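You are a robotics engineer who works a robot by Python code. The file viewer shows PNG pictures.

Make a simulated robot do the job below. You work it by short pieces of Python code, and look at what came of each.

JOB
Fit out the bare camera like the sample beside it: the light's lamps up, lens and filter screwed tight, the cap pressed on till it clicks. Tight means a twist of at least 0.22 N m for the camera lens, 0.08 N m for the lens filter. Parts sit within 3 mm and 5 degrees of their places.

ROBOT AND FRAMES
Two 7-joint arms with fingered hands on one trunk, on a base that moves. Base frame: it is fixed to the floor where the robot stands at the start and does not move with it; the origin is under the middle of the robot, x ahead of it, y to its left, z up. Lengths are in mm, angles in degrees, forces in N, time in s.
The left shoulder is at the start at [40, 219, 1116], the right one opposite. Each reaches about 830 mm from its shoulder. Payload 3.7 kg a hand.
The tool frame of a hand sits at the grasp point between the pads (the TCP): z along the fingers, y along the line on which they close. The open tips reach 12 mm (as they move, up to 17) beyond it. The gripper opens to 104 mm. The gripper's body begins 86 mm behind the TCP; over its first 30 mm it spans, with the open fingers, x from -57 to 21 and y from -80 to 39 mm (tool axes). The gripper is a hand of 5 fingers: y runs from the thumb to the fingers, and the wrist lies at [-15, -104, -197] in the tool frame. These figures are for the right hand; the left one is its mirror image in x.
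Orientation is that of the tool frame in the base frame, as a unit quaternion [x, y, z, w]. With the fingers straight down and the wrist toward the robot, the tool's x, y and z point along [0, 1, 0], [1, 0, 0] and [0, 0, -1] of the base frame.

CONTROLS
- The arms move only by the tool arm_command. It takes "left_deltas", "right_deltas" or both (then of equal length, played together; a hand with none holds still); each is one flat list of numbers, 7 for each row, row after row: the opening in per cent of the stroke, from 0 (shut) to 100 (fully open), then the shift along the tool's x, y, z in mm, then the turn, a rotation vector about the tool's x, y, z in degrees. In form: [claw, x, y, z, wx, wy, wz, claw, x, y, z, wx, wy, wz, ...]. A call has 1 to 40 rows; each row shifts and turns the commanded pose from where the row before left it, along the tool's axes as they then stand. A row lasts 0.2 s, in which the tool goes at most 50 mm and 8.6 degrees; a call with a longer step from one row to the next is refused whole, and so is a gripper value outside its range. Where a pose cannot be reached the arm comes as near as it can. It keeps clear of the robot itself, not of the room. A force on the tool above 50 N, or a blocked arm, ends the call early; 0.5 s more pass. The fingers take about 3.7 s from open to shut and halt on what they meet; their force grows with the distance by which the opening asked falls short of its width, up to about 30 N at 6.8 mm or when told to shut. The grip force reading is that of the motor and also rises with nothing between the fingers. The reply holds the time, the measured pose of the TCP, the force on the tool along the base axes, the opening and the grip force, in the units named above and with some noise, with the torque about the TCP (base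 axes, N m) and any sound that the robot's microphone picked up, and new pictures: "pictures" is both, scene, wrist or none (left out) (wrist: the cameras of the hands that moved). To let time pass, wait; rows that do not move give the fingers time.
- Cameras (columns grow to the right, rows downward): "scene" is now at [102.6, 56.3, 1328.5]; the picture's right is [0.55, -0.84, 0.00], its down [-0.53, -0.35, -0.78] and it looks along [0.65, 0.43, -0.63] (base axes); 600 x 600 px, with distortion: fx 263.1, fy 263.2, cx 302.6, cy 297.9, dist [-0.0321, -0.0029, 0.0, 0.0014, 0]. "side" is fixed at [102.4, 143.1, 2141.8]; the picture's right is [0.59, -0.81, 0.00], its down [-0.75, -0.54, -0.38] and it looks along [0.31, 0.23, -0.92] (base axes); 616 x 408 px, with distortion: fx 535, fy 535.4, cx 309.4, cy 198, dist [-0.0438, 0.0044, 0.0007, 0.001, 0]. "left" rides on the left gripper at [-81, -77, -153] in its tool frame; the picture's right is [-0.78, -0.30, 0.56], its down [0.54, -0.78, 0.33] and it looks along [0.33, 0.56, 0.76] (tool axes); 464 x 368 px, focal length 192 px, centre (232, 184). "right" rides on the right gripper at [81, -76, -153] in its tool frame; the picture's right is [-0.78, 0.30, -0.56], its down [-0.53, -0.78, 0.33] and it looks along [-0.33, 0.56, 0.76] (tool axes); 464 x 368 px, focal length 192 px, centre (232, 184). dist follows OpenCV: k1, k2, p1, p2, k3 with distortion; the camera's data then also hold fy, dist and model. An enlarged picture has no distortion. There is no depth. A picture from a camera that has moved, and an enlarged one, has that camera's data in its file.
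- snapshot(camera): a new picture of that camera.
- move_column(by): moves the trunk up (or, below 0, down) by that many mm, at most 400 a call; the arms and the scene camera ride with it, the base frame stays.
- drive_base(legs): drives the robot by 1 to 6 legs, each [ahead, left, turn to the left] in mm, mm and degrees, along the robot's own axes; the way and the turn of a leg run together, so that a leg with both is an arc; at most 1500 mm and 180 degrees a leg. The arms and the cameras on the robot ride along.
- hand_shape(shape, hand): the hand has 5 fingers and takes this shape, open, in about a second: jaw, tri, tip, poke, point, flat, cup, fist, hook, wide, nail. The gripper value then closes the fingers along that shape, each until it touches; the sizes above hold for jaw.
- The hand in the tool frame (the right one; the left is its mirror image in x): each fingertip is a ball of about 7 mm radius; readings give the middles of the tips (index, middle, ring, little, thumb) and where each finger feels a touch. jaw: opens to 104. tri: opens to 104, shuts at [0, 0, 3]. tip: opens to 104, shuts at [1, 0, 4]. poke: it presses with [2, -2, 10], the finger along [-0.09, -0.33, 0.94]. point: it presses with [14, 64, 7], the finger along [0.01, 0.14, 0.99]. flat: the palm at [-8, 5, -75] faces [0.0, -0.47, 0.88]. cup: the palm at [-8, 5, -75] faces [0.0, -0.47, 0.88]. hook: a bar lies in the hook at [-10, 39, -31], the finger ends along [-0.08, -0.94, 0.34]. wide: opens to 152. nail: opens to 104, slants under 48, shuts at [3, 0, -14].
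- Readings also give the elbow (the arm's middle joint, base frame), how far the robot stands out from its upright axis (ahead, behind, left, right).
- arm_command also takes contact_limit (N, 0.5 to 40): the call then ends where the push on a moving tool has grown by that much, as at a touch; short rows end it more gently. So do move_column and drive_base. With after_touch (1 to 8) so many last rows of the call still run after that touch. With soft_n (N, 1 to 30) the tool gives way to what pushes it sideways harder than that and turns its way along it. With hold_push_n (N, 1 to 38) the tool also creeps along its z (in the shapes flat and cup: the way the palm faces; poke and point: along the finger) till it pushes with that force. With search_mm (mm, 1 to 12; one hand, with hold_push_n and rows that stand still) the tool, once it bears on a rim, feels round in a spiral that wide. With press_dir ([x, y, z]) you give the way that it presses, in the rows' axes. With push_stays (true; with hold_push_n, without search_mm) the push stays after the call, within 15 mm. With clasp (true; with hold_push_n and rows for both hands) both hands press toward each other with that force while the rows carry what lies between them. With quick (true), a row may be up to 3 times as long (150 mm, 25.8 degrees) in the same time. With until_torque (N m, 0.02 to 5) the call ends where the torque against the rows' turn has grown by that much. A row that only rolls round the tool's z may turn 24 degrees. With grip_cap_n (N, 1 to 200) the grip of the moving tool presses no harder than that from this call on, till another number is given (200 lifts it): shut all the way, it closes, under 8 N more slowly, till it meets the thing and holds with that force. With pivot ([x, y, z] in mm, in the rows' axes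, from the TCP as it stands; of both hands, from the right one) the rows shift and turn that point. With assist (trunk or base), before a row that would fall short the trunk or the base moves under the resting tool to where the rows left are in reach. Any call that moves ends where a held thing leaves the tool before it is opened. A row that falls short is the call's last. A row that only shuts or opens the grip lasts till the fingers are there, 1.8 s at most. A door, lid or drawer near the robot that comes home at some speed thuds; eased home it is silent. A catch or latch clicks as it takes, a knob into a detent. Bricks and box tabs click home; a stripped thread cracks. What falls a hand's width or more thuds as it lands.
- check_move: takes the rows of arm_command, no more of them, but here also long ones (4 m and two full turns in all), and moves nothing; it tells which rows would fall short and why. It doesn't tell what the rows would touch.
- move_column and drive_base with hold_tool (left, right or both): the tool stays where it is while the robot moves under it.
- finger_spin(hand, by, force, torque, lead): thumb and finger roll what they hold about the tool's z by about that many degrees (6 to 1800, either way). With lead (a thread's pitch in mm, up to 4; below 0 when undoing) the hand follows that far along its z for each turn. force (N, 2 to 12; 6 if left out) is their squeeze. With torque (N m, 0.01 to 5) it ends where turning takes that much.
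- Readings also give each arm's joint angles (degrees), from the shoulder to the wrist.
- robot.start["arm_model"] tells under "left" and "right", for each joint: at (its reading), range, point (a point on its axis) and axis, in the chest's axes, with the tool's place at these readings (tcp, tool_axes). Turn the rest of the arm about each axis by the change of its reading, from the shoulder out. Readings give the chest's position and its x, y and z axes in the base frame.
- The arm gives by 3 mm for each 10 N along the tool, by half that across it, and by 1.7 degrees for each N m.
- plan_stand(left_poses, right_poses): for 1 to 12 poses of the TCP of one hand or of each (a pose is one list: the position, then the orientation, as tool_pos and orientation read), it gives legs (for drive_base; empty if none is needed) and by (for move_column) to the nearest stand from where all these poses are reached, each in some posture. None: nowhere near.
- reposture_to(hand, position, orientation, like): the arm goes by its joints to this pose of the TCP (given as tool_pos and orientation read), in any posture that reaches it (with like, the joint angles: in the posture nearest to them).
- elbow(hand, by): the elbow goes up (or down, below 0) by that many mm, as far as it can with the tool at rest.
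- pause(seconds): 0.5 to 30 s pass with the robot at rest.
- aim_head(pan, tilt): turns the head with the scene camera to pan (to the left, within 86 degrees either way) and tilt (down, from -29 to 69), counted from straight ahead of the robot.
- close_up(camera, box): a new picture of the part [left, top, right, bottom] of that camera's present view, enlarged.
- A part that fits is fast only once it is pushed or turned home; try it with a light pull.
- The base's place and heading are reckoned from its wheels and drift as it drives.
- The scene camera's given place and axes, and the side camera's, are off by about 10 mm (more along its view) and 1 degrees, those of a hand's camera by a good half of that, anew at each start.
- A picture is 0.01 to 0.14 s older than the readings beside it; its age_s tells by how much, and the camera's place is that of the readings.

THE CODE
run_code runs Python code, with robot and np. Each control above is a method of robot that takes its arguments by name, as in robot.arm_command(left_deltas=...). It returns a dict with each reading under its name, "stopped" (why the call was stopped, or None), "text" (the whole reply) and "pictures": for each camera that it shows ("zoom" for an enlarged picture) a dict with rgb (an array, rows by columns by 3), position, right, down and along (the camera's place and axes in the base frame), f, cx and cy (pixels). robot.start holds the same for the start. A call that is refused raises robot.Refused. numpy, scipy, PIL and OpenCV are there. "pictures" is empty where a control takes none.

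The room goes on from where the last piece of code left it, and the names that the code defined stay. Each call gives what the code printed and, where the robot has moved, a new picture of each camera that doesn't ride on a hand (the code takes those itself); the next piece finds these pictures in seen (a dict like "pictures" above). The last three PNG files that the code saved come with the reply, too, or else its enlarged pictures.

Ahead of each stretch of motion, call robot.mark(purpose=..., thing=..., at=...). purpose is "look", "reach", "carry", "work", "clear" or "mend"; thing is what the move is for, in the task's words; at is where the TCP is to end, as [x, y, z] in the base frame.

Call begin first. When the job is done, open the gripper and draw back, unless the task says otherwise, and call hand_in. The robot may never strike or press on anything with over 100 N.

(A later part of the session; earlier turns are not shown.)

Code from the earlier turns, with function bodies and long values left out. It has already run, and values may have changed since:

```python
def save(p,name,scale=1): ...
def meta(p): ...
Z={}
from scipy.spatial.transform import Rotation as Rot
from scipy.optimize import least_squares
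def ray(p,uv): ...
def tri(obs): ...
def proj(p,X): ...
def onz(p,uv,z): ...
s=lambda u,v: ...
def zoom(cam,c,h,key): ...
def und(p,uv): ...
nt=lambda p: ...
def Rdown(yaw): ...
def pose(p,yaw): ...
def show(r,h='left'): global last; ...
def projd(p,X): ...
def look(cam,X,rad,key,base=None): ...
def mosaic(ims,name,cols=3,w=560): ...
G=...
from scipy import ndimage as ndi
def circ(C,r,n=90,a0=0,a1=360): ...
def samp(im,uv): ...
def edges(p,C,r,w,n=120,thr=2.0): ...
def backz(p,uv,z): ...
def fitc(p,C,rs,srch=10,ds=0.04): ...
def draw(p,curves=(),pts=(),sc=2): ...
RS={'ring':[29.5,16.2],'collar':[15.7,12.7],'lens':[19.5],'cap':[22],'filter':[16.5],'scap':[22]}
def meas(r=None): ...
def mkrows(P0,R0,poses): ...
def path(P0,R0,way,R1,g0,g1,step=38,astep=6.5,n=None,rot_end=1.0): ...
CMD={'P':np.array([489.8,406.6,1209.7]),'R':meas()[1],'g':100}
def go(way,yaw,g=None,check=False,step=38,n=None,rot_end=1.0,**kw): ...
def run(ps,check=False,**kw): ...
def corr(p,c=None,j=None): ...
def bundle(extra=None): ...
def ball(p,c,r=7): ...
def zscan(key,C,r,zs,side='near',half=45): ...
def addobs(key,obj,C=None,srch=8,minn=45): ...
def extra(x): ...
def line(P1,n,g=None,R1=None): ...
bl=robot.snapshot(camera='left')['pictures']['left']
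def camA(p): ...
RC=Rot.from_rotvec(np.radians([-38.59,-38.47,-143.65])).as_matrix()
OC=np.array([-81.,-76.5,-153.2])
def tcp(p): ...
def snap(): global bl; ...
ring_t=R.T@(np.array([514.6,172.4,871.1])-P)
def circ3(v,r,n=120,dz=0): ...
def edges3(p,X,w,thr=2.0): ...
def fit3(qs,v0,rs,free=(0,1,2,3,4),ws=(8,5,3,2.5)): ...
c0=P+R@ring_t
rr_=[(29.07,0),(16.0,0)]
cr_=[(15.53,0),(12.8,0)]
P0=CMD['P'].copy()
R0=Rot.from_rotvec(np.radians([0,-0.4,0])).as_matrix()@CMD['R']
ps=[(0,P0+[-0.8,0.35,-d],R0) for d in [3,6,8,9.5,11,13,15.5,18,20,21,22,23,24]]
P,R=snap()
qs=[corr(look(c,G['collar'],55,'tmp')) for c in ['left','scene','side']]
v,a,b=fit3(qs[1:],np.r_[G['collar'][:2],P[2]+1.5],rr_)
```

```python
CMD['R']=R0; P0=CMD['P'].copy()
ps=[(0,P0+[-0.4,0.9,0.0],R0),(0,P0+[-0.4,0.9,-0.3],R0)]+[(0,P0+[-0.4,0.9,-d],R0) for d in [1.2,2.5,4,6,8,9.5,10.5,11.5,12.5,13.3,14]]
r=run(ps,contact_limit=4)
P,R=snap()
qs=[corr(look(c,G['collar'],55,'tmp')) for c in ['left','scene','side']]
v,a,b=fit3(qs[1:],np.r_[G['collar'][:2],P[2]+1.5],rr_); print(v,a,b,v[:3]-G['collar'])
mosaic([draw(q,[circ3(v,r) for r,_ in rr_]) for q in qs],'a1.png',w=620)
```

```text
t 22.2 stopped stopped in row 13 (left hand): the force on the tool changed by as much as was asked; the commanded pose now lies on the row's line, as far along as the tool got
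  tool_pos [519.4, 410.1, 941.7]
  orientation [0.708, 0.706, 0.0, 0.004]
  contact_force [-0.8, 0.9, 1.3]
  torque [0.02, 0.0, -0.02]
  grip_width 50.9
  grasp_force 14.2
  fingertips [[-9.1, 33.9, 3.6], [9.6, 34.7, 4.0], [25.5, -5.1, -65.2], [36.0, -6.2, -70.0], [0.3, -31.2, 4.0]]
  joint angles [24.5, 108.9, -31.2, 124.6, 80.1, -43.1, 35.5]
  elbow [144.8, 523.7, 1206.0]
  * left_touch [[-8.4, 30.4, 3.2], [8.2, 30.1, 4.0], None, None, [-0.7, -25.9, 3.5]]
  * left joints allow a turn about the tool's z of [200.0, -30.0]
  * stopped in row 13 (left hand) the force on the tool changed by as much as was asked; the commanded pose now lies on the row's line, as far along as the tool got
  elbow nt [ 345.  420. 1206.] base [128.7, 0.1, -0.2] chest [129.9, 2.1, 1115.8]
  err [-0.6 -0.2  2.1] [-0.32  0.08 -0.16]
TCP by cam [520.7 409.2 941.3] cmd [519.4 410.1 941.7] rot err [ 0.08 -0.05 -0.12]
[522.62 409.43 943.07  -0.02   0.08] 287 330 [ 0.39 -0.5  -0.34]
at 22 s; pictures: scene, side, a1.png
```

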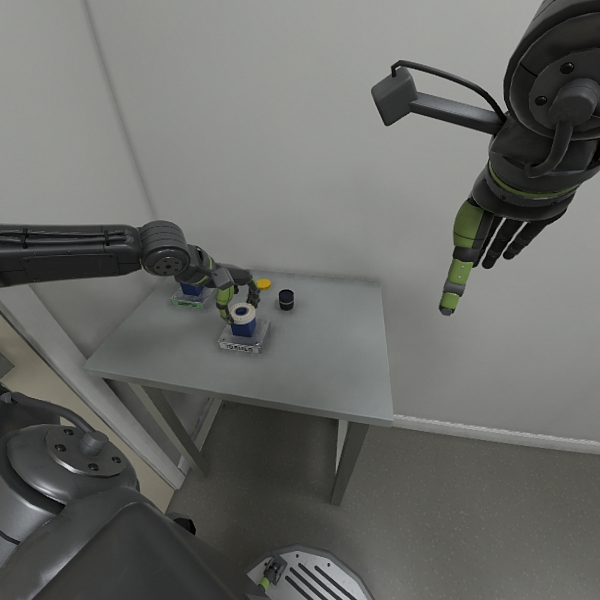

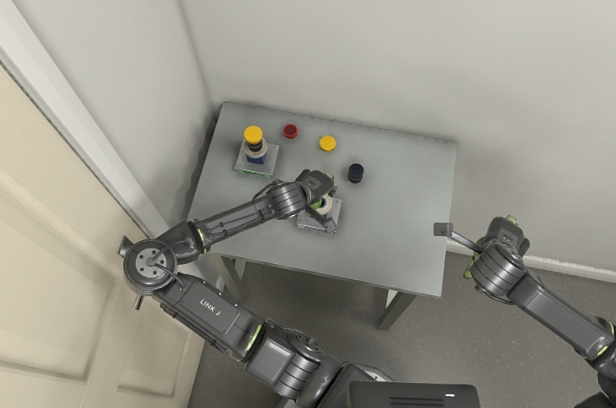

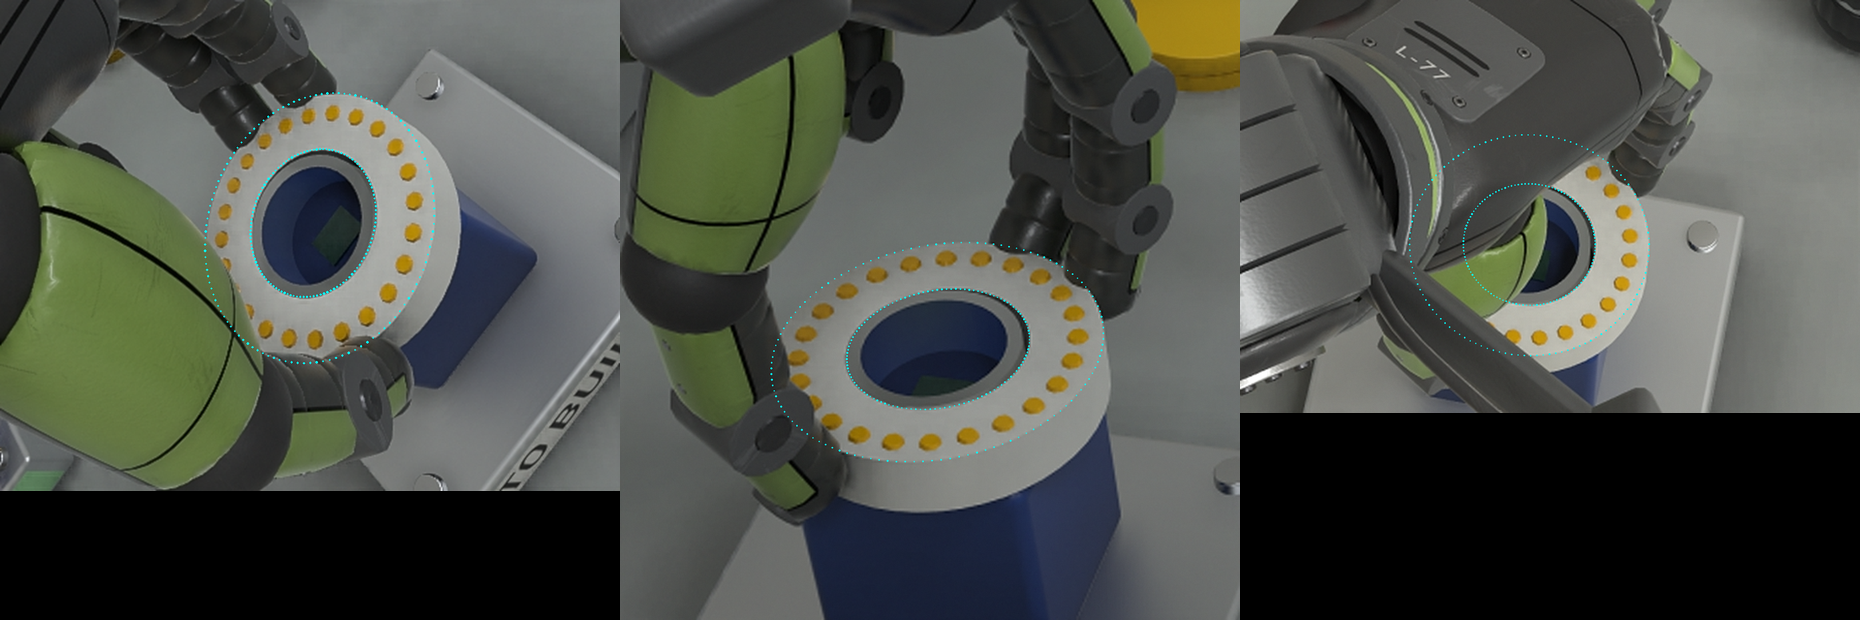

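```python
def chk(lst):
    ps=[(60,np.array(p,float),Rdown(y)) for p,y in lst]
    print(robot.check_move(left_deltas=mkrows(CMD['P'],CMD['R'],ps))['text'].split('\n')[0])
A=[522,410,980]
for y0,y1,y2 in [(60,100,-100),(70,140,-140),(50,90,-60)]:
    chk([([520,410,980],0),([662,393,950],y0),([662,393,900],y0),([640,393,990],y0),(A,y1)]+[(A,y) for y in np.arange(y1-10,y2-1,-10)])
AM=robot.start['arm_model']['left']
def fk(qd):
    Rm=np.eye(3); t=np.zeros(3); pts=[]
    for a,p,d in zip(AM['axis'],AM['point'],np.radians(np.array(qd)-AM['at'])):
        pts.append(Rm@np.array(p)+t); Rj=Rot.from_rotvec(np.array(a)*d).as_matrix(); tj=np.array(p)-Rj@np.array(p); t=Rm@tj+t; Rm=Rm@Rj
    c=np.array(last['chest position']); return Rm@np.array(AM['tcp'])+t+c,Rm@np.array(AM['tool_axes']).T,np.array(pts)+c
def ik(q,P,R):
    lo,hi=np.array(AM['range']).T
    f=lambda x:np.r_[fk(x)[0]-P,100*Rot.from_matrix(fk(x)[1]@R.T).as_rotvec(),0.02*(x-q)]
    return least_squares(f,np.clip(q,lo+.01,hi-.01),bounds=(lo,hi)).x
q0=np.array(last['left_joint angles'])
for sgn in (1,-1):
    q=q0.copy()
    for y in range(0,161,20):
        q=ik(q,np.array(A),Rdown(sgn*y)); print(sgn*y,q.round(),nt(fk(q)[2][3]))
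```

```text
every row is in reach
every row is in reach
every row is in reach
0 [ 26. 110. -26. 123.  88. -48.  31.] [ 342.  417. 1214.]
20 [ 18. 107. -15. 127.  73. -62.  61.] [ 359.  413. 1208.]
40 [ -1. 115.   1. 128.  71. -69.  89.] [ 381.  384. 1251.]
60 [-14. 125.   9. 126.  77. -75. 111.] [ 406.  342. 1290.]
80 [-22. 132.  14. 120.  87. -81. 128.] [ 429.  302. 1311.]
100 [-28. 138.  17. 113.  98. -86. 140.] [ 447.  269. 1318.]
120 [-33. 141.  18. 104. 110. -91. 152.] [ 463.  245. 1316.]
140 [-38. 143.  17.  95. 121. -96. 162.] [ 476.  231. 1309.]
160 [-40. 145.  14.  87. 133. -98. 172.] [ 484.  219. 1304.]
0 [ 26. 110. -26. 123.  88. -48.  31.] [ 342.  417. 1214.]
-20 [ 33. 105. -31. 116. 105. -50.  -4.] [ 346.  424. 1188.]
-40 [ 36.  98. -30. 107. 116. -61. -31.] [ 366.  422. 1156.]
-60 [ 41.  87. -28.  98. 118. -79. -50.] [ 399.  408. 1111.]
-80 [ 49.  77. -29.  89. 116. -97. -65.] [ 436.  381. 1077.]
-100 [  57.   68.  -32.   82.  114. -113.  -79.] [ 468.  350. 1062.]
-120 [  83.   69.  -68.   77.  122. -115. -100.] [ 482.  341. 1108.]
-140 [ 109.   64. -107.   74.  128. -115. -123.] [ 493.  322. 1162.]
-160 [ 120.   57. -127.   75.  129. -115. -144.] [ 500.  298. 1201.]
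at 22 s; pictures: scene, side
```

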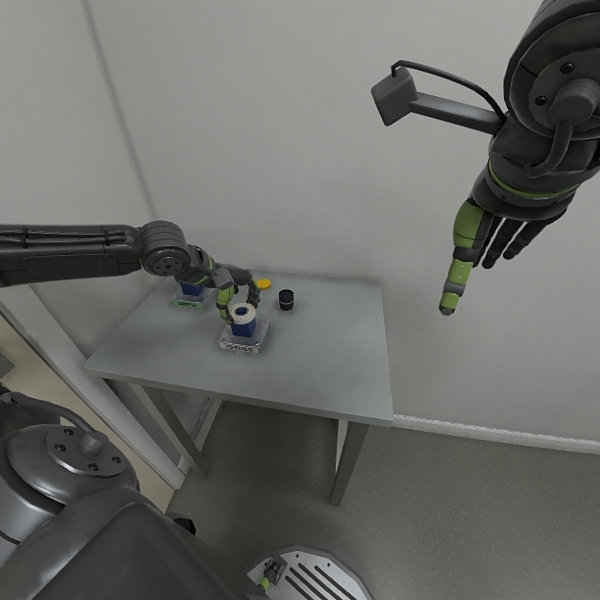

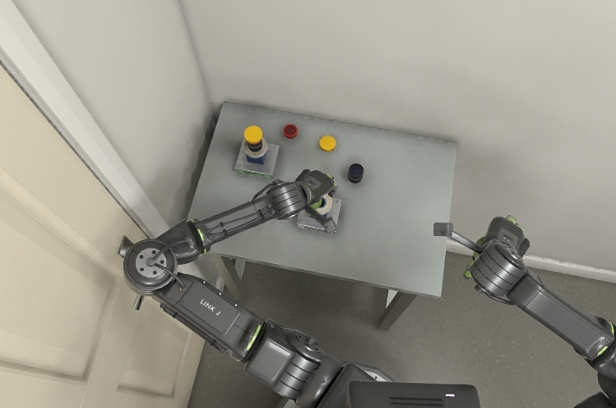

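```python
robot.mark(purpose='clear',thing='ring light',at=[520,410,965])
P0=CMD['P'].copy(); R0=CMD['R']
r=run([(66,P0,R0)])
robot.mark(purpose='reach',thing='camera lens',at=[661,392,899])
ps=[(66,P0+[0,0,6],R0),(66,P0+[0,0,17],R0)]
ps+=path(ps[-1][1],R0,[[525,410,1000],[661,392,995],[661,392,924]],Rdown(50),66,58)
r=run(ps); P,R=snap()
qs=[corr(look(c,G['lens'],50,'tmp')) for c in ['left','scene','side']]; ims=[]
for q in qs:
    C,rs,E=fitc(q,G['lens'],RS['lens'],6); print(q['cam'],C,rs,[len(e) for e in E],R.T@(C-P)); ims.append(draw(q,pts=E))
mosaic(ims,'a1.png',w=620)
```

```text
t 23.5 stopped None
  tool_pos [520.7, 408.3, 941.3]
  orientation [0.708, 0.706, 0.0, 0.004]
  contact_force [-0.2, -0.1, -0.3]
  torque [-0.04, -0.02, 0.0]
  grip_width 69.2
  grasp_force 0.0
  fingertips [[-9.1, 42.1, 3.6], [8.6, 41.2, 4.1], [25.0, -7.5, -58.0], [37.3, -7.9, -63.3], [-0.1, -43.0, 2.5]]
  joint angles [24.4, 108.8, -31.2, 124.6, 80.0, -43.1, 35.5]
  elbow [144.8, 523.7, 1206.0]
  * left_mean force [-0.02, 0.16, 0.82]
  * right_mean force [0.12, -0.08, -0.16]
  * left joints allow a turn about the tool's z of [200.0, -30.0]
  elbow nt [ 345.  420. 1206.] base [128.8, 0.1, -0.2] chest [130.3, 2.1, 1115.8]
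  err [ 1.3 -1.8 -0.4] [0. 0. 0.]
t 26.6 stopped None
  tool_pos [664.2, 389.7, 924.5]
  orientation [0.341, 0.94, 0.002, 0.001]
  contact_force [0.1, -0.2, -0.5]
  torque [0.01, 0.01, -0.01]
  grip_width 60.2
  grasp_force 0.0
  fingertips [[-7.4, 36.7, 4.3], [8.8, 37.4, 3.6], [25.6, -6.5, -54.8], [37.6, -7.7, -60.5], [-0.1, -38.4, 3.2]]
  joint angles [-45.7, 136.8, 25.2, 99.9, 76.1, -59.4, 103.3]
  elbow [351.6, 431.5, 1269.5]
  * left joints allow a turn about the tool's z of [130.0, -60.0]
  elbow nt [ 497.  251. 1270.] base [128.8, 0.1, -0.2] chest [132.4, 1.9, 1114.7]
  err [ 3.2 -2.3  0.5] [ 0.18 -0.19  0.12]
TCP by cam [663.2 392.  924. ] cmd [661. 392. 924.] rot err [ 0.21 -0.16 -0.03]
left [662.05 393.12 906.92] [19.45] [120] [ 1.59  0.01 17.04]
scene [662.39 392.62 906.92] [20.29] [47] [ 1.01 -0.16 17.04]
side [656.75 399.72 906.92] [19.18] [31] [ 9.9   1.65 17.05]
at 27 s; pictures: scene, side, a1.png
```

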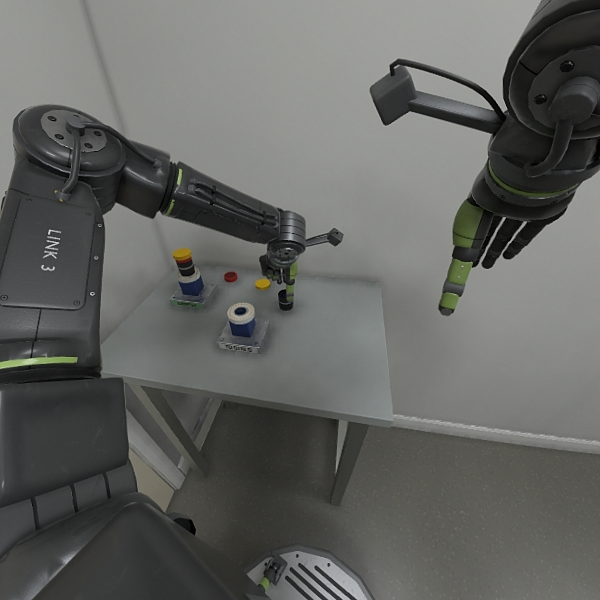

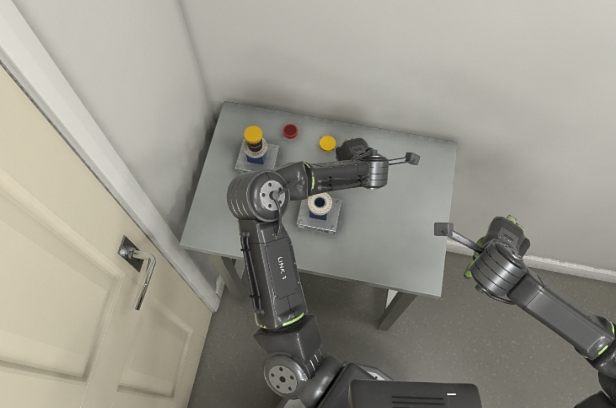

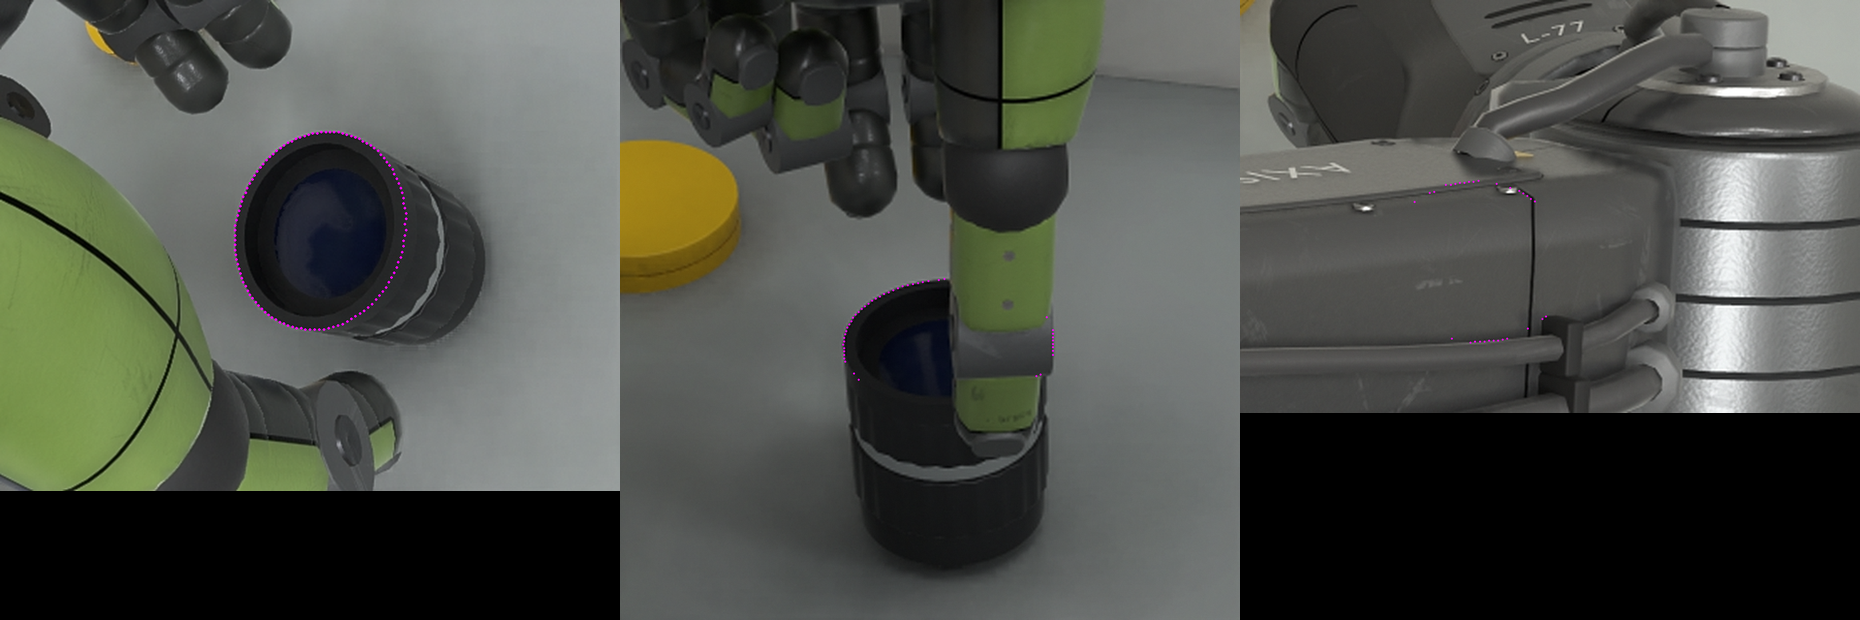

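```python
CMD['P']=np.array([663.3,391.5,924.2])
P1=CMD['P']+CMD['R']@[1.4,-1.5,23.5]
ps=path(CMD['P'],CMD['R'],[P1],CMD['R'],58,50,n=4)
r=run(ps); P,R=snap()
q=corr(look('left',G['lens'],45,'tmp',bl)); C,rs,E=fitc(q,G['lens'],RS['lens'],8); d=R.T@(C-P); print(C,rs,[len(e) for e in E],d)
if len(E[0])>60 and np.hypot(d[0],d[1]-1.5)<3:
    r=run([(0,CMD['P'],CMD['R'])],grip_cap_n=18); P,R=snap()
    q=corr(look('left',G['lens'],45,'L6',bl)); lr_=[(19.5,0)]
    v,a,b=fit3([q],C,lr_,free=(0,1)); print(v,a,b,R.T@(v[:3]-P))
    mosaic([draw(q,[circ3(v,19.5)]),look('scene',G['lens'],55,'tmp'),look('right',G['lens'],55,'tmp')],'a1.png',w=620)
```

```text
t 28.0 stopped None
  tool_pos [659.6, 391.1, 900.0]
  orientation [0.341, 0.94, 0.001, 0.001]
  contact_force [0.8, 0.9, 0.5]
  torque [0.04, 0.01, 0.03]
  grip_width 51.9
  grasp_force 0.0
  fingertips [[-8.1, 33.4, 4.1], [9.2, 32.7, 4.2], [25.6, -6.5, -54.8], [36.5, -8.9, -62.5], [-0.1, -33.5, 3.0]]
  joint angles [-48.6, 136.9, 24.7, 100.5, 73.1, -57.8, 106.9]
  elbow [359.5, 428.5, 1261.7]
  * left joints allow a turn about the tool's z of [50.0, -60.0]
  elbow nt [ 503.  245. 1262.] base [128.7, 0.1, -0.2] chest [132.3, 2.0, 1114.7]
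  err [-1.7 -0.2 -0.7] [ 0.07 -0.15  0.12]
TCP by cam [660.9 390.5 900.2] cmd [661.3 391.3 900.7] rot err [ 0.1  -0.07  0.01]
[663.05 392.61 906.92] [19.54] [111] [-0.31  2.97 -6.74]
t 29.5 stopped None
  tool_pos [659.7, 390.9, 900.1]
  orientation [0.341, 0.94, 0.001, 0.001]
  contact_force [0.4, 0.5, 1.0]
  torque [-0.02, -0.01, -0.02]
  grip_width 31.3
  grasp_force 18.1
  fingertips [[-9.5, 22.3, 3.3], [9.5, 20.8, 3.5], [24.8, -6.8, -59.4], [36.1, -7.2, -66.1], [-0.2, -24.1, 2.1]]
  joint angles [-48.6, 136.9, 24.7, 100.5, 73.1, -57.8, 106.9]
  elbow [359.5, 428.5, 1261.7]
  * left_mean force [0.12, 0.19, 0.25]
  * left_touch [[-8.4, 19.1, 3.3], [6.7, 18.5, 3.7], None, None, [0.5, -19.8, 2.8]]
  * right_mean force [0.05, -0.06, -0.01]
  * left joints allow a turn about the tool's z of [50.0, -60.0]
  elbow nt [ 503.  245. 1262.] base [128.7, 0.1, -0.2] chest [132.3, 2.0, 1114.7]
  err [-1.6 -0.4 -0.6] [ 0.07 -0.15  0.12]
TCP by cam [661.  390.4 900.4] cmd [661.3 391.3 900.7] rot err [ 0.1  -0.07 -0.03]
[662.56 393.38 906.92   0.     0.  ] 27 56 [ 0.73  3.35 -6.54]
at 29 s; pictures: scene, side, a1.png
```

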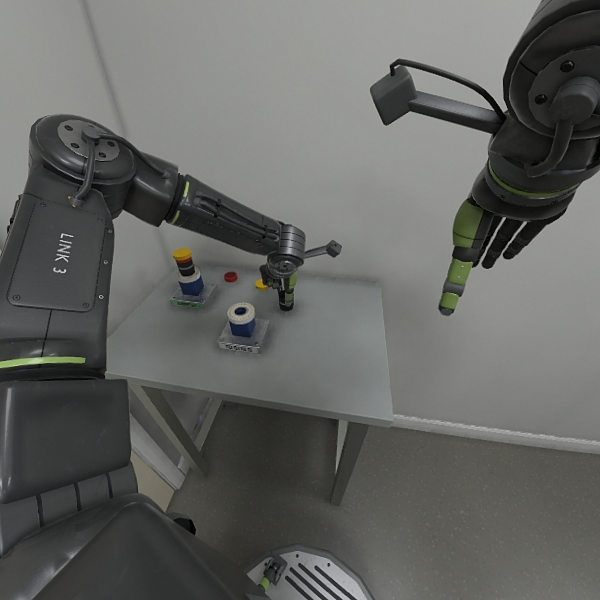

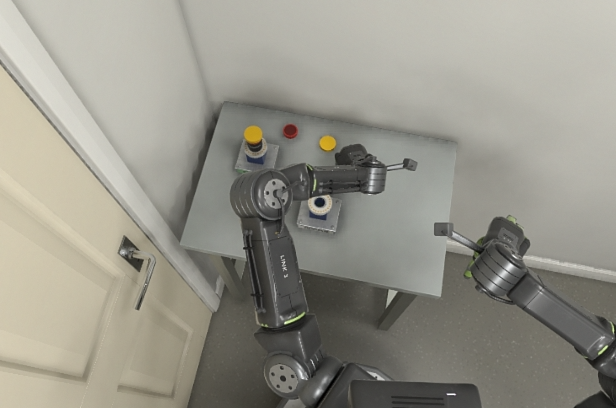

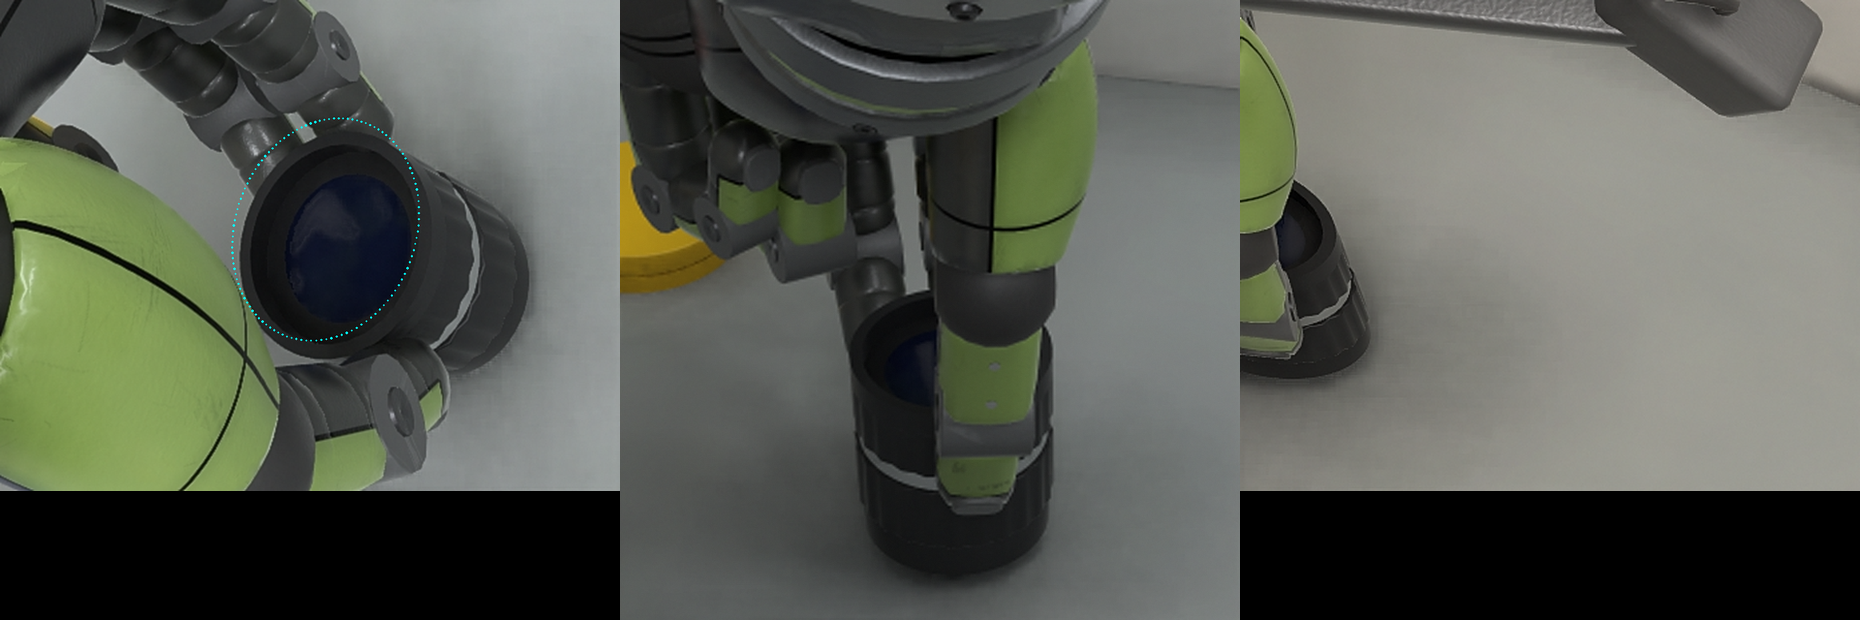

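```python
def vis(q,v,X,mode,half=80):
    if mode=='all': return np.ones(len(X),bool)
    d=np.array(q['position'])[:2]-X[:,:2]; n=X[:,:2]-X[:,:2].mean(0); c=(d*n).sum(1)/np.linalg.norm(d,axis=1)/np.linalg.norm(n,axis=1)
    return c>np.cos(np.radians(half)) if mode=='near' else c<-np.cos(np.radians(half))
def fit3(qs,v0,rs,free=(0,1,2,3,4),ws=(8,5,3,2.5),thr=1.2):
    v=np.r_[v0,np.zeros(5-len(v0))].astype(float); free=list(free); rs=[tuple(x)+('all',)*(3-len(x)) for x in rs]
    for w in ws:
        D=[]
        for q in qs:
            for r,dz,m in rs:
                X=circ3(v,r,dz=dz); e,nn,ok=edges3(q,X,w,thr); D.append((q,r,dz,e,nn,ok&vis(q,v,X,m)))
        def f(x):
            u=v.copy(); u[free]=x
            return np.concatenate([(((proj(q,circ3(u,r,dz=dz))-e)*nn).sum(1))[ok] for q,r,dz,e,nn,ok in D])
        o=least_squares(f,v[free],loss='cauchy',f_scale=max(.5,w/5)); v[free]=o.x
    res=f(o.x); return v,int((np.abs(res)<1).sum()),len(res)
def drawm(q,v,rs,gam=1.0,more=()):
    rs=[tuple(x)+('all',)*(3-len(x)) for x in rs]; cs=[]
    for r,dz,m in rs:
        X=circ3(v,r,dz=dz); cs.append(X[vis(q,v,X,m)][::2])
    q=dict(q,rgb=255*(np.asarray(q['rgb'])/255.)**gam)
    return draw(q,cs+list(more))
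def learn(q,v,r,dz,mode='near'):
    for w in (8,4,3):
        X=circ3(v,r,dz=dz); e,nn,ok=edges3(q,X,w,1.0); ok&=vis(q,v,X,mode)
        o=least_squares(lambda x:(((proj(q,circ3(v,x[0],dz=x[1]))-e)*nn).sum(1))[ok],[r,dz],loss='cauchy',f_scale=1); r,dz=o.x
    return o.x,int((np.abs(o.fun)<1).sum())
ims=[]
for k in ['S1_lens','L1_lens']:
    q=corr(Z[k]); v,a,b=fit3([q],G['lens'],[(19.5,0)],free=(0,1))
    print(k,learn(q,v,17,0,'all'),learn(q,v,19,-44),learn(q,v,19.8,-18.8),learn(q,v,19.6,-15.5))
    ims.append(drawm(q,v,[(19.5,0),(17,0),(19,-44,'near')],.6))
mosaic(ims,'a1.png',w=800)
```

```text
S1_lens (array([17.09,  0.01]), 118) (array([ 16.02, -47.18]), 22) (array([ 18.54, -19.67]), 52) (array([ 20.29, -14.68]), 25)
L1_lens (array([17.1 , -0.02]), 117) (array([ 18.23, -42.29]), 50) (array([ 18.8 , -19.01]), 43) (array([ 18.81, -19.02]), 43)
at 29 s; pictures: a1.png
```

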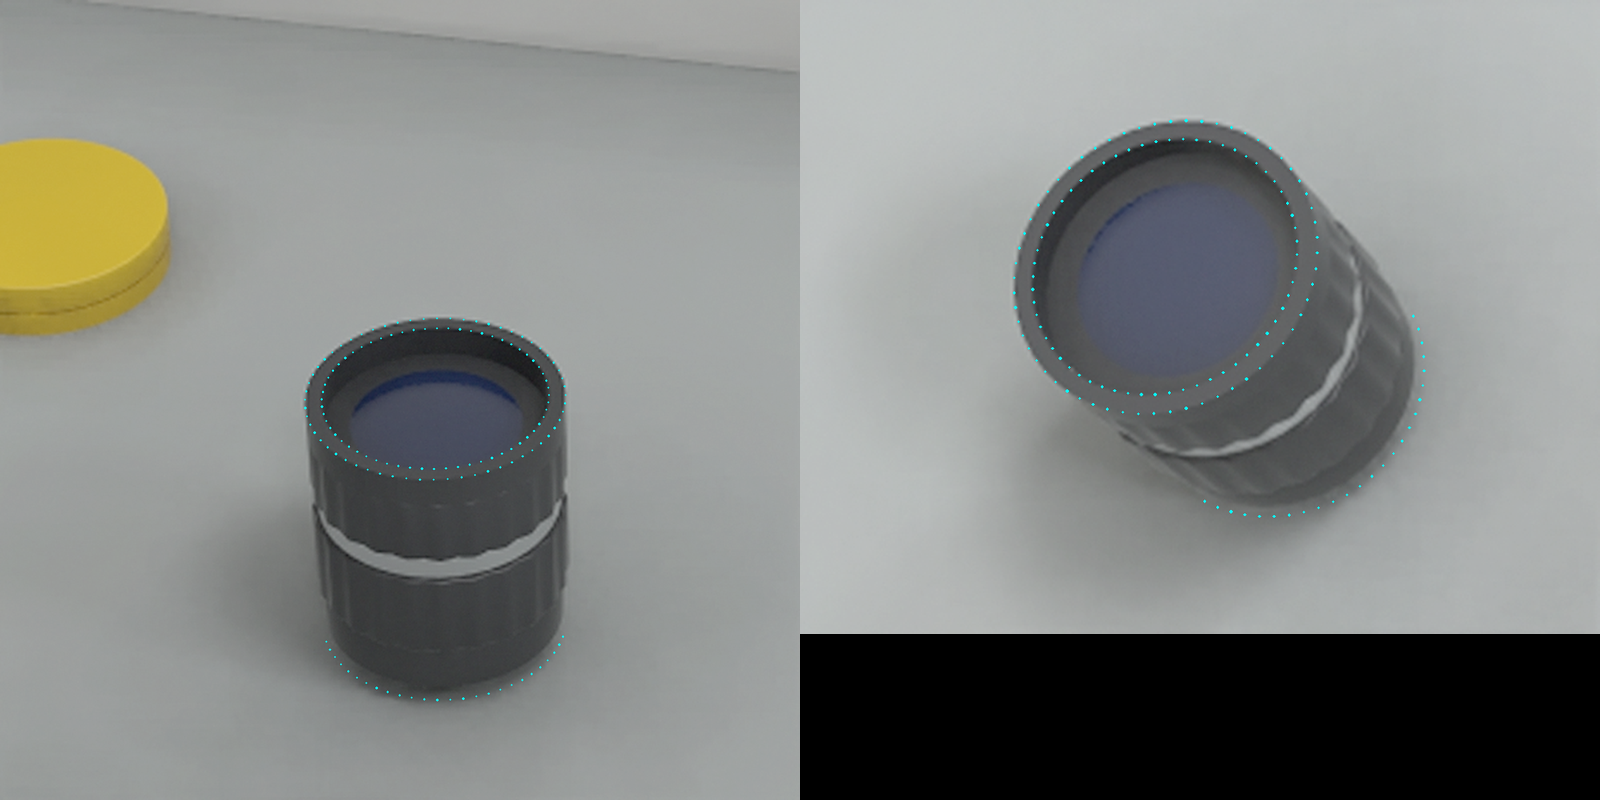

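```python
LM=[(19.5,0),(17.1,0),(18.45,-42,'near'),(19.0,-18.9,'near')]
def coarse(qs,v0,rs,rng=4,tilt=0):
    best=None
    for dx in np.arange(-rng,rng+.1,2):
        for dy in np.arange(-rng,rng+.1,2):
            u=np.r_[v0,np.zeros(5-len(v0))]+[dx,dy,0,0,0]
            v,a,b=fit3(qs,u,rs,free=(0,1),ws=(8,4,2.5))
            if best is None or a>best[1]: best=(v,a,b)
    return best
q=corr(Z['L6']); v,a,b=coarse([q],G['lens']-[2,2,0],LM[:2],rng=2); print(v,a,b)
v,a,b=fit3([q],v,LM,ws=(14,8,5,3,2.5)); print(v,a,b,R.T@(v[:3]-P))
q2=corr(look('scene',G['lens'],55,'S6')); v2,a,b=fit3([q2],v,LM,free=(0,1,3,4)); print(v2,a,b)
mosaic([drawm(q,v,LM,.6),drawm(q2,v2,LM,.6)],'a1.png',w=800)
vl=v.copy()
```

```text
[660.89 389.92 906.92   0.     0.  ] 178 237
[660.91 389.78 907.28   1.01  -0.33] 312 319 [-0.32 -0.47 -6.91]
[660.16 390.52 907.28   1.13  -0.65] 192 242
at 29 s; pictures: a1.png
```

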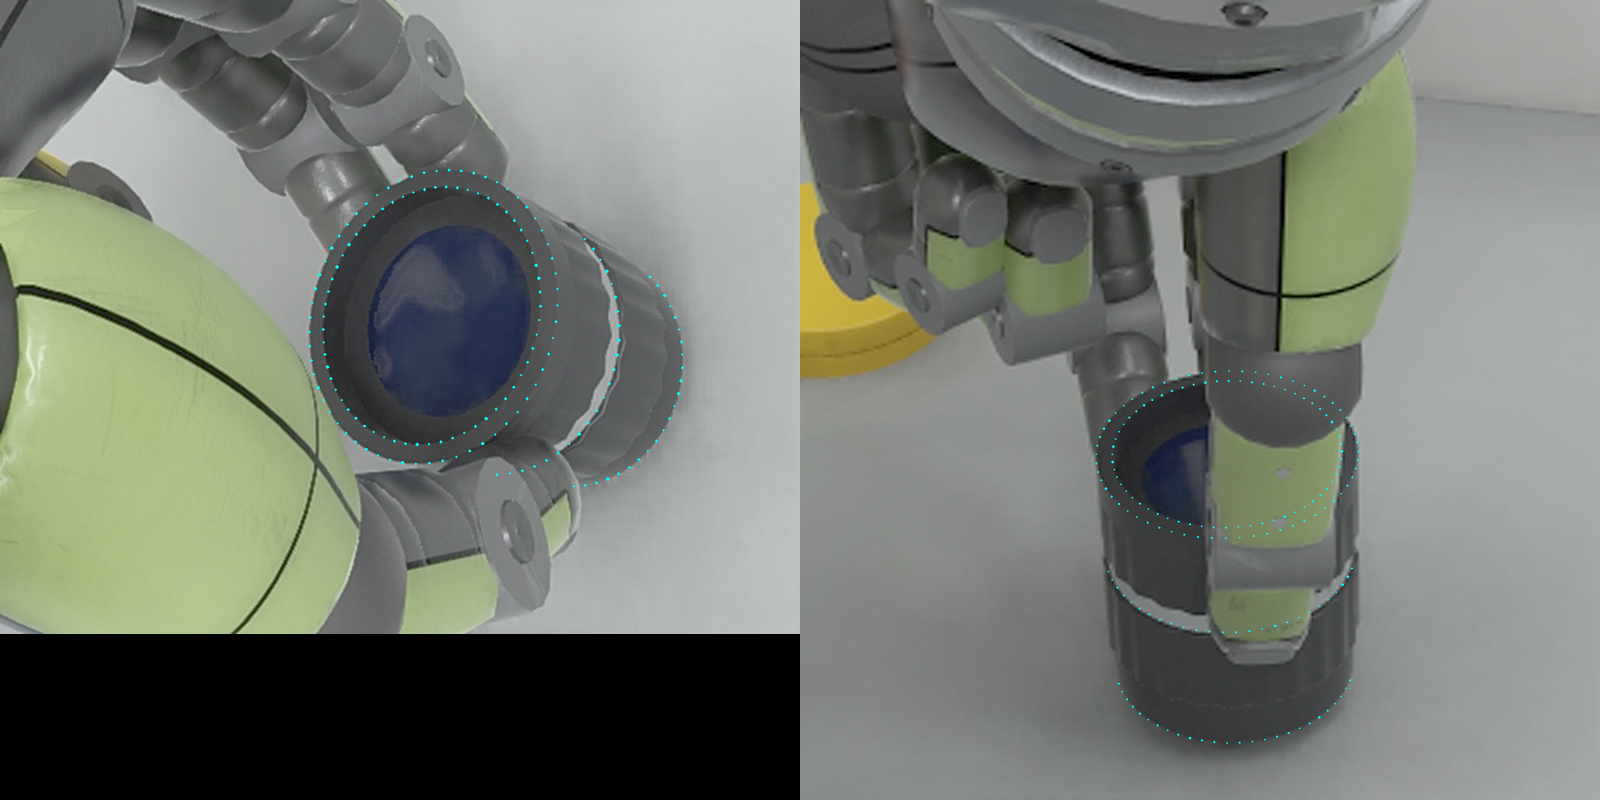

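```python
for c in ['scene','side']:
    q=corr(look(c,G['collar'],45,'tmp')); print(c,fit3([q],G['collar'],[(12.8,0)],free=(0,1)),fit3([q],G['collar']-[0,0,.3],[(29.07,0),(16,0)],free=(0,1),ws=(4,2.5)))
def axis(v): return Rot.from_rotvec(np.radians([v[3],v[4],0])).apply([0,0,1.])
def level(R,ax):
    w=np.cross(ax,[0,0,1.]); return Rot.from_rotvec(w).as_matrix()@R
def Rz(a): return Rot.from_euler('z',a,degrees=True).as_matrix()
lens_t=R.T@(vl[:3]-P)
R1=Rz(50)@level(CMD['R'],axis(vl))
P1=np.r_[G['collar'][:2],G['collar'][2]+46+9]-R1@lens_t; print(P1)
robot.mark(purpose='carry',thing='camera lens',at=[float(P1[0]),float(P1[1]),982])
P0=CMD['P']; ps=[(0,P0+[0,0,6],CMD['R'])]
ps+=path(ps[-1][1],CMD['R'],[P0+[0,0,120],P1+[30,0,45],P1],R1,0,0,step=34)
r=run(ps); P,R=snap()
qs=[corr(look(c,G['collar']+[0,0,25],55,'H7'+c)) for c in ['left','scene','side']]
v0=P+R@lens_t; ims=[]
for q in qs[:2]:
    v,a,b=coarse([q],v0,LM,rng=2); v,a,b=fit3([q],v,LM,free=(0,1,2,3,4) if q['cam']=='left' else (0,1,3,4)); v0=v[:3]
    w,a2,b2=coarse([q],G['collar'],[(29.07,-.3),(12.8,0)],rng=2); print(q['cam'],v,a,b,w,a2,b2)
    ims.append(drawm(q,v,LM,.7,[circ3(w,29.07,60),circ3(w,12.8,60)]))
mosaic(ims+[qs[2]],'a1.png',w=620)
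```

```text
scene (array([521.96, 409.91, 943.41,   0.  ,   0.  ]), 120, 120) (array([522.5 , 409.48, 943.11,   0.  ,   0.  ]), 217, 238)
side (array([522.2 , 409.93, 943.41,   0.  ,   0.  ]), 120, 120) (array([522.7 , 409.46, 943.11,   0.  ,   0.  ]), 180, 205)
[521.89 410.24 991.49]
t 32.4 stopped None
  tool_pos [519.6, 410.4, 991.7]
  orientation [-0.087, 0.996, -0.008, 0.004]
  contact_force [-0.5, -0.8, -1.6]
  torque [-0.03, 0.0, -0.02]
  grip_width 29.6
  grasp_force 17.8
  fingertips [[-8.0, 21.6, 3.9], [10.0, 21.9, 4.7], [25.3, -3.9, -65.7], [36.3, -4.7, -71.6], [0.9, -23.8, 3.3]]
  joint angles [-29.5, 129.4, 26.1, 113.7, 94.5, -96.4, 140.7]
  elbow [288.8, 458.2, 1286.6]
  * left_touch [[-7.0, 17.8, 4.3], [6.5, 17.5, 3.7], None, None, [0.9, -19.3, 3.1]]
  * left joints allow a turn about the tool's z of [210.0, -60.0]
  elbow nt [ 450.  301. 1287.] base [128.8, 0.1, -0.2] chest [131.9, 2.4, 1114.2]
  err [-2.3  0.2  0.2] [ 0.03  0.03 -0.02]
TCP by cam [519.7 409.5 991.7] cmd [521.9 410.2 991.5] rot err [-0.01 -0.02  0.06]
left [519.43 408.62 998.46  -0.27   0.15] 285 301 [522.86 407.78 943.41   0.     0.  ] 82 153
scene [518.7  409.93 998.46  -0.45   0.1 ] 232 292 [522.59 409.42 943.41   0.     0.  ] 76 124
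at 32 s; pictures: scene, side, a1.png
```

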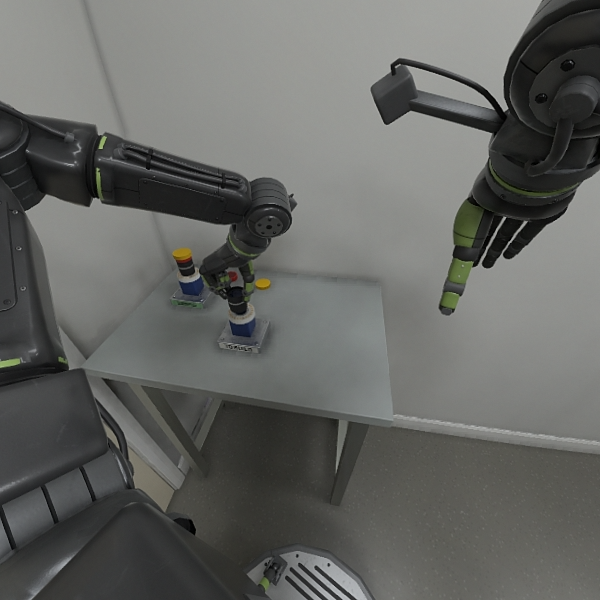

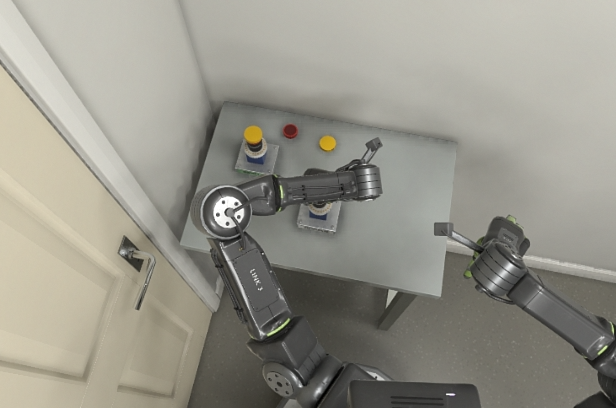

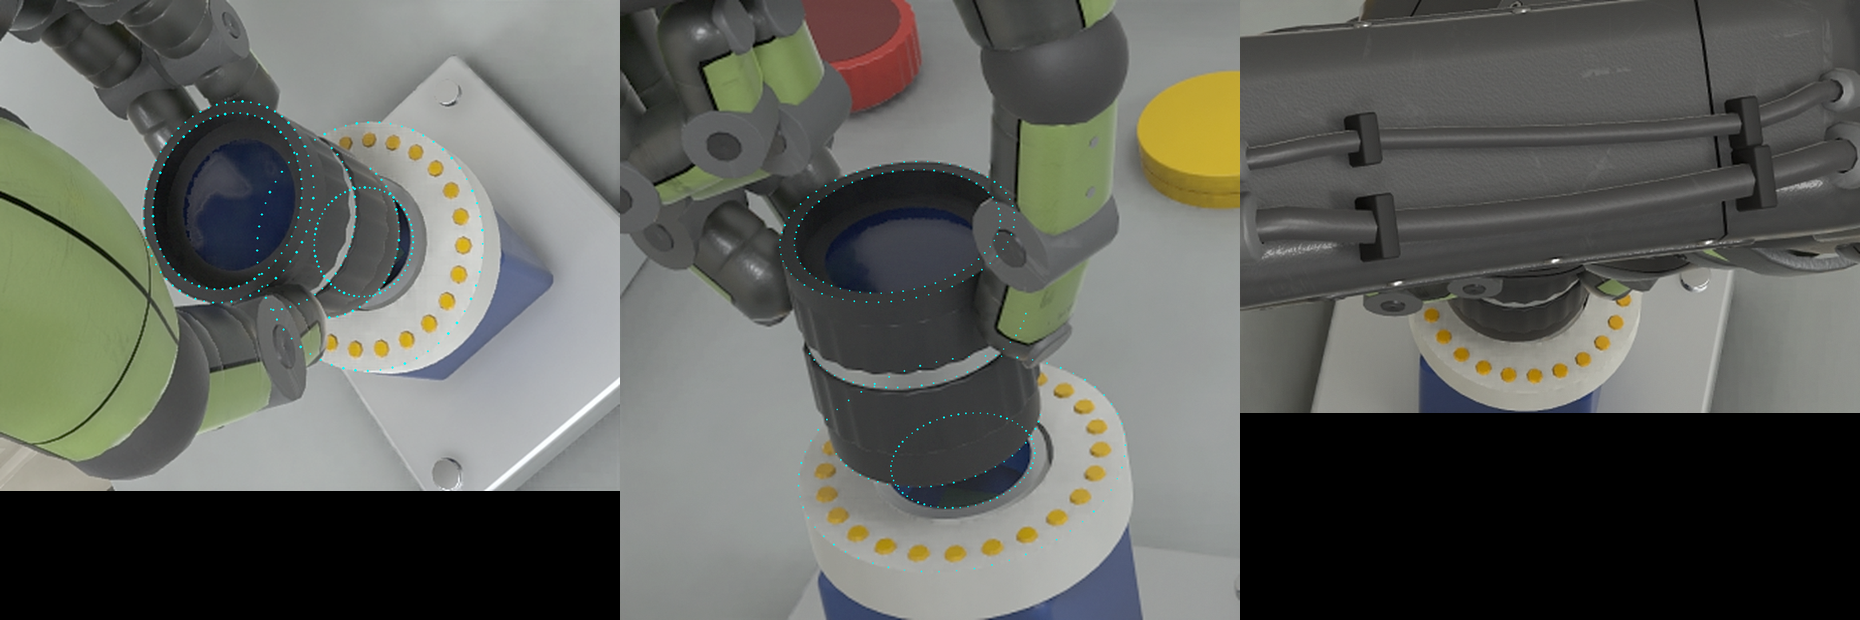

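```python
AX=np.array([522.15,409.92,943.41]); RINGC=AX+[0.52,-0.45,-0.3]
def register(q,targets,rng=2):
    """shift camera so static targets [(centre,[(r,dz,mode)])] fit"""
    best=None
    for dx in np.arange(-rng,rng+.1,2):
        for dy in np.arange(-rng,rng+.1,2):
            s_=np.array([dx,dy,0.])
            for w in (8,4,2.5):
                D=[]
                for C,rs in targets:
                    for r_,dz,m in rs:
                        X=circ3(np.r_[C,np.zeros(5-len(C))],r_,dz=dz); e,nn,ok=edges3(q,X+s_,w,1.5); D.append((X,e,nn,ok&vis(q,None,X,m)))
                f=lambda x:np.concatenate([((proj(q,X+np.r_[x,0])-e)*nn).sum(1)[ok] for X,e,nn,ok in D])
                o=least_squares(f,s_[:2],loss='cauchy',f_scale=max(.4,w/6)); s_=np.r_[o.x,0]
            n=int((np.abs(o.fun)<.8).sum())
            if best is None or n>best[0]: best=(n,s_)
    print('reg',q['cam'],best); return dict(q,position=np.array(q['position'])-best[1])
TG=[(AX,[(12.8,0,'near')]),(RINGC,[(29.07,0,'all'),(29.07,-12,'near'),(16,0,'near')])]
qr=[register(q,TG) for q in qs]
v,a,b=fit3(qr[:2],[518.9,410.2,998.4],LM); print(v,a,b); bot=v[:3]-46*axis(v); print('bottom-axis',bot-AX)
print(fit3(qr[2:],v,LM[2:3],free=(0,1)))
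mosaic([drawm(q,v,LM,.7,[circ(RINGC,29.07,60),circ(AX,12.8,60)]) for q in qr],'a1.png',w=620)
```

```text
reg left (199, array([ 0.28, -1.69,  0.  ]))
reg scene (172, array([-0.1 , -0.12,  0.  ]))
reg side (141, array([-0.17, -0.16,  0.  ]))
[519.02 410.38 998.17  -0.42   0.13] 511 589
bottom-axis [-3.23  0.12  8.76]
(array([519.42, 410.45, 998.17,  -0.42,   0.13]), 42, 45)
at 32 s; pictures: a1.png
```

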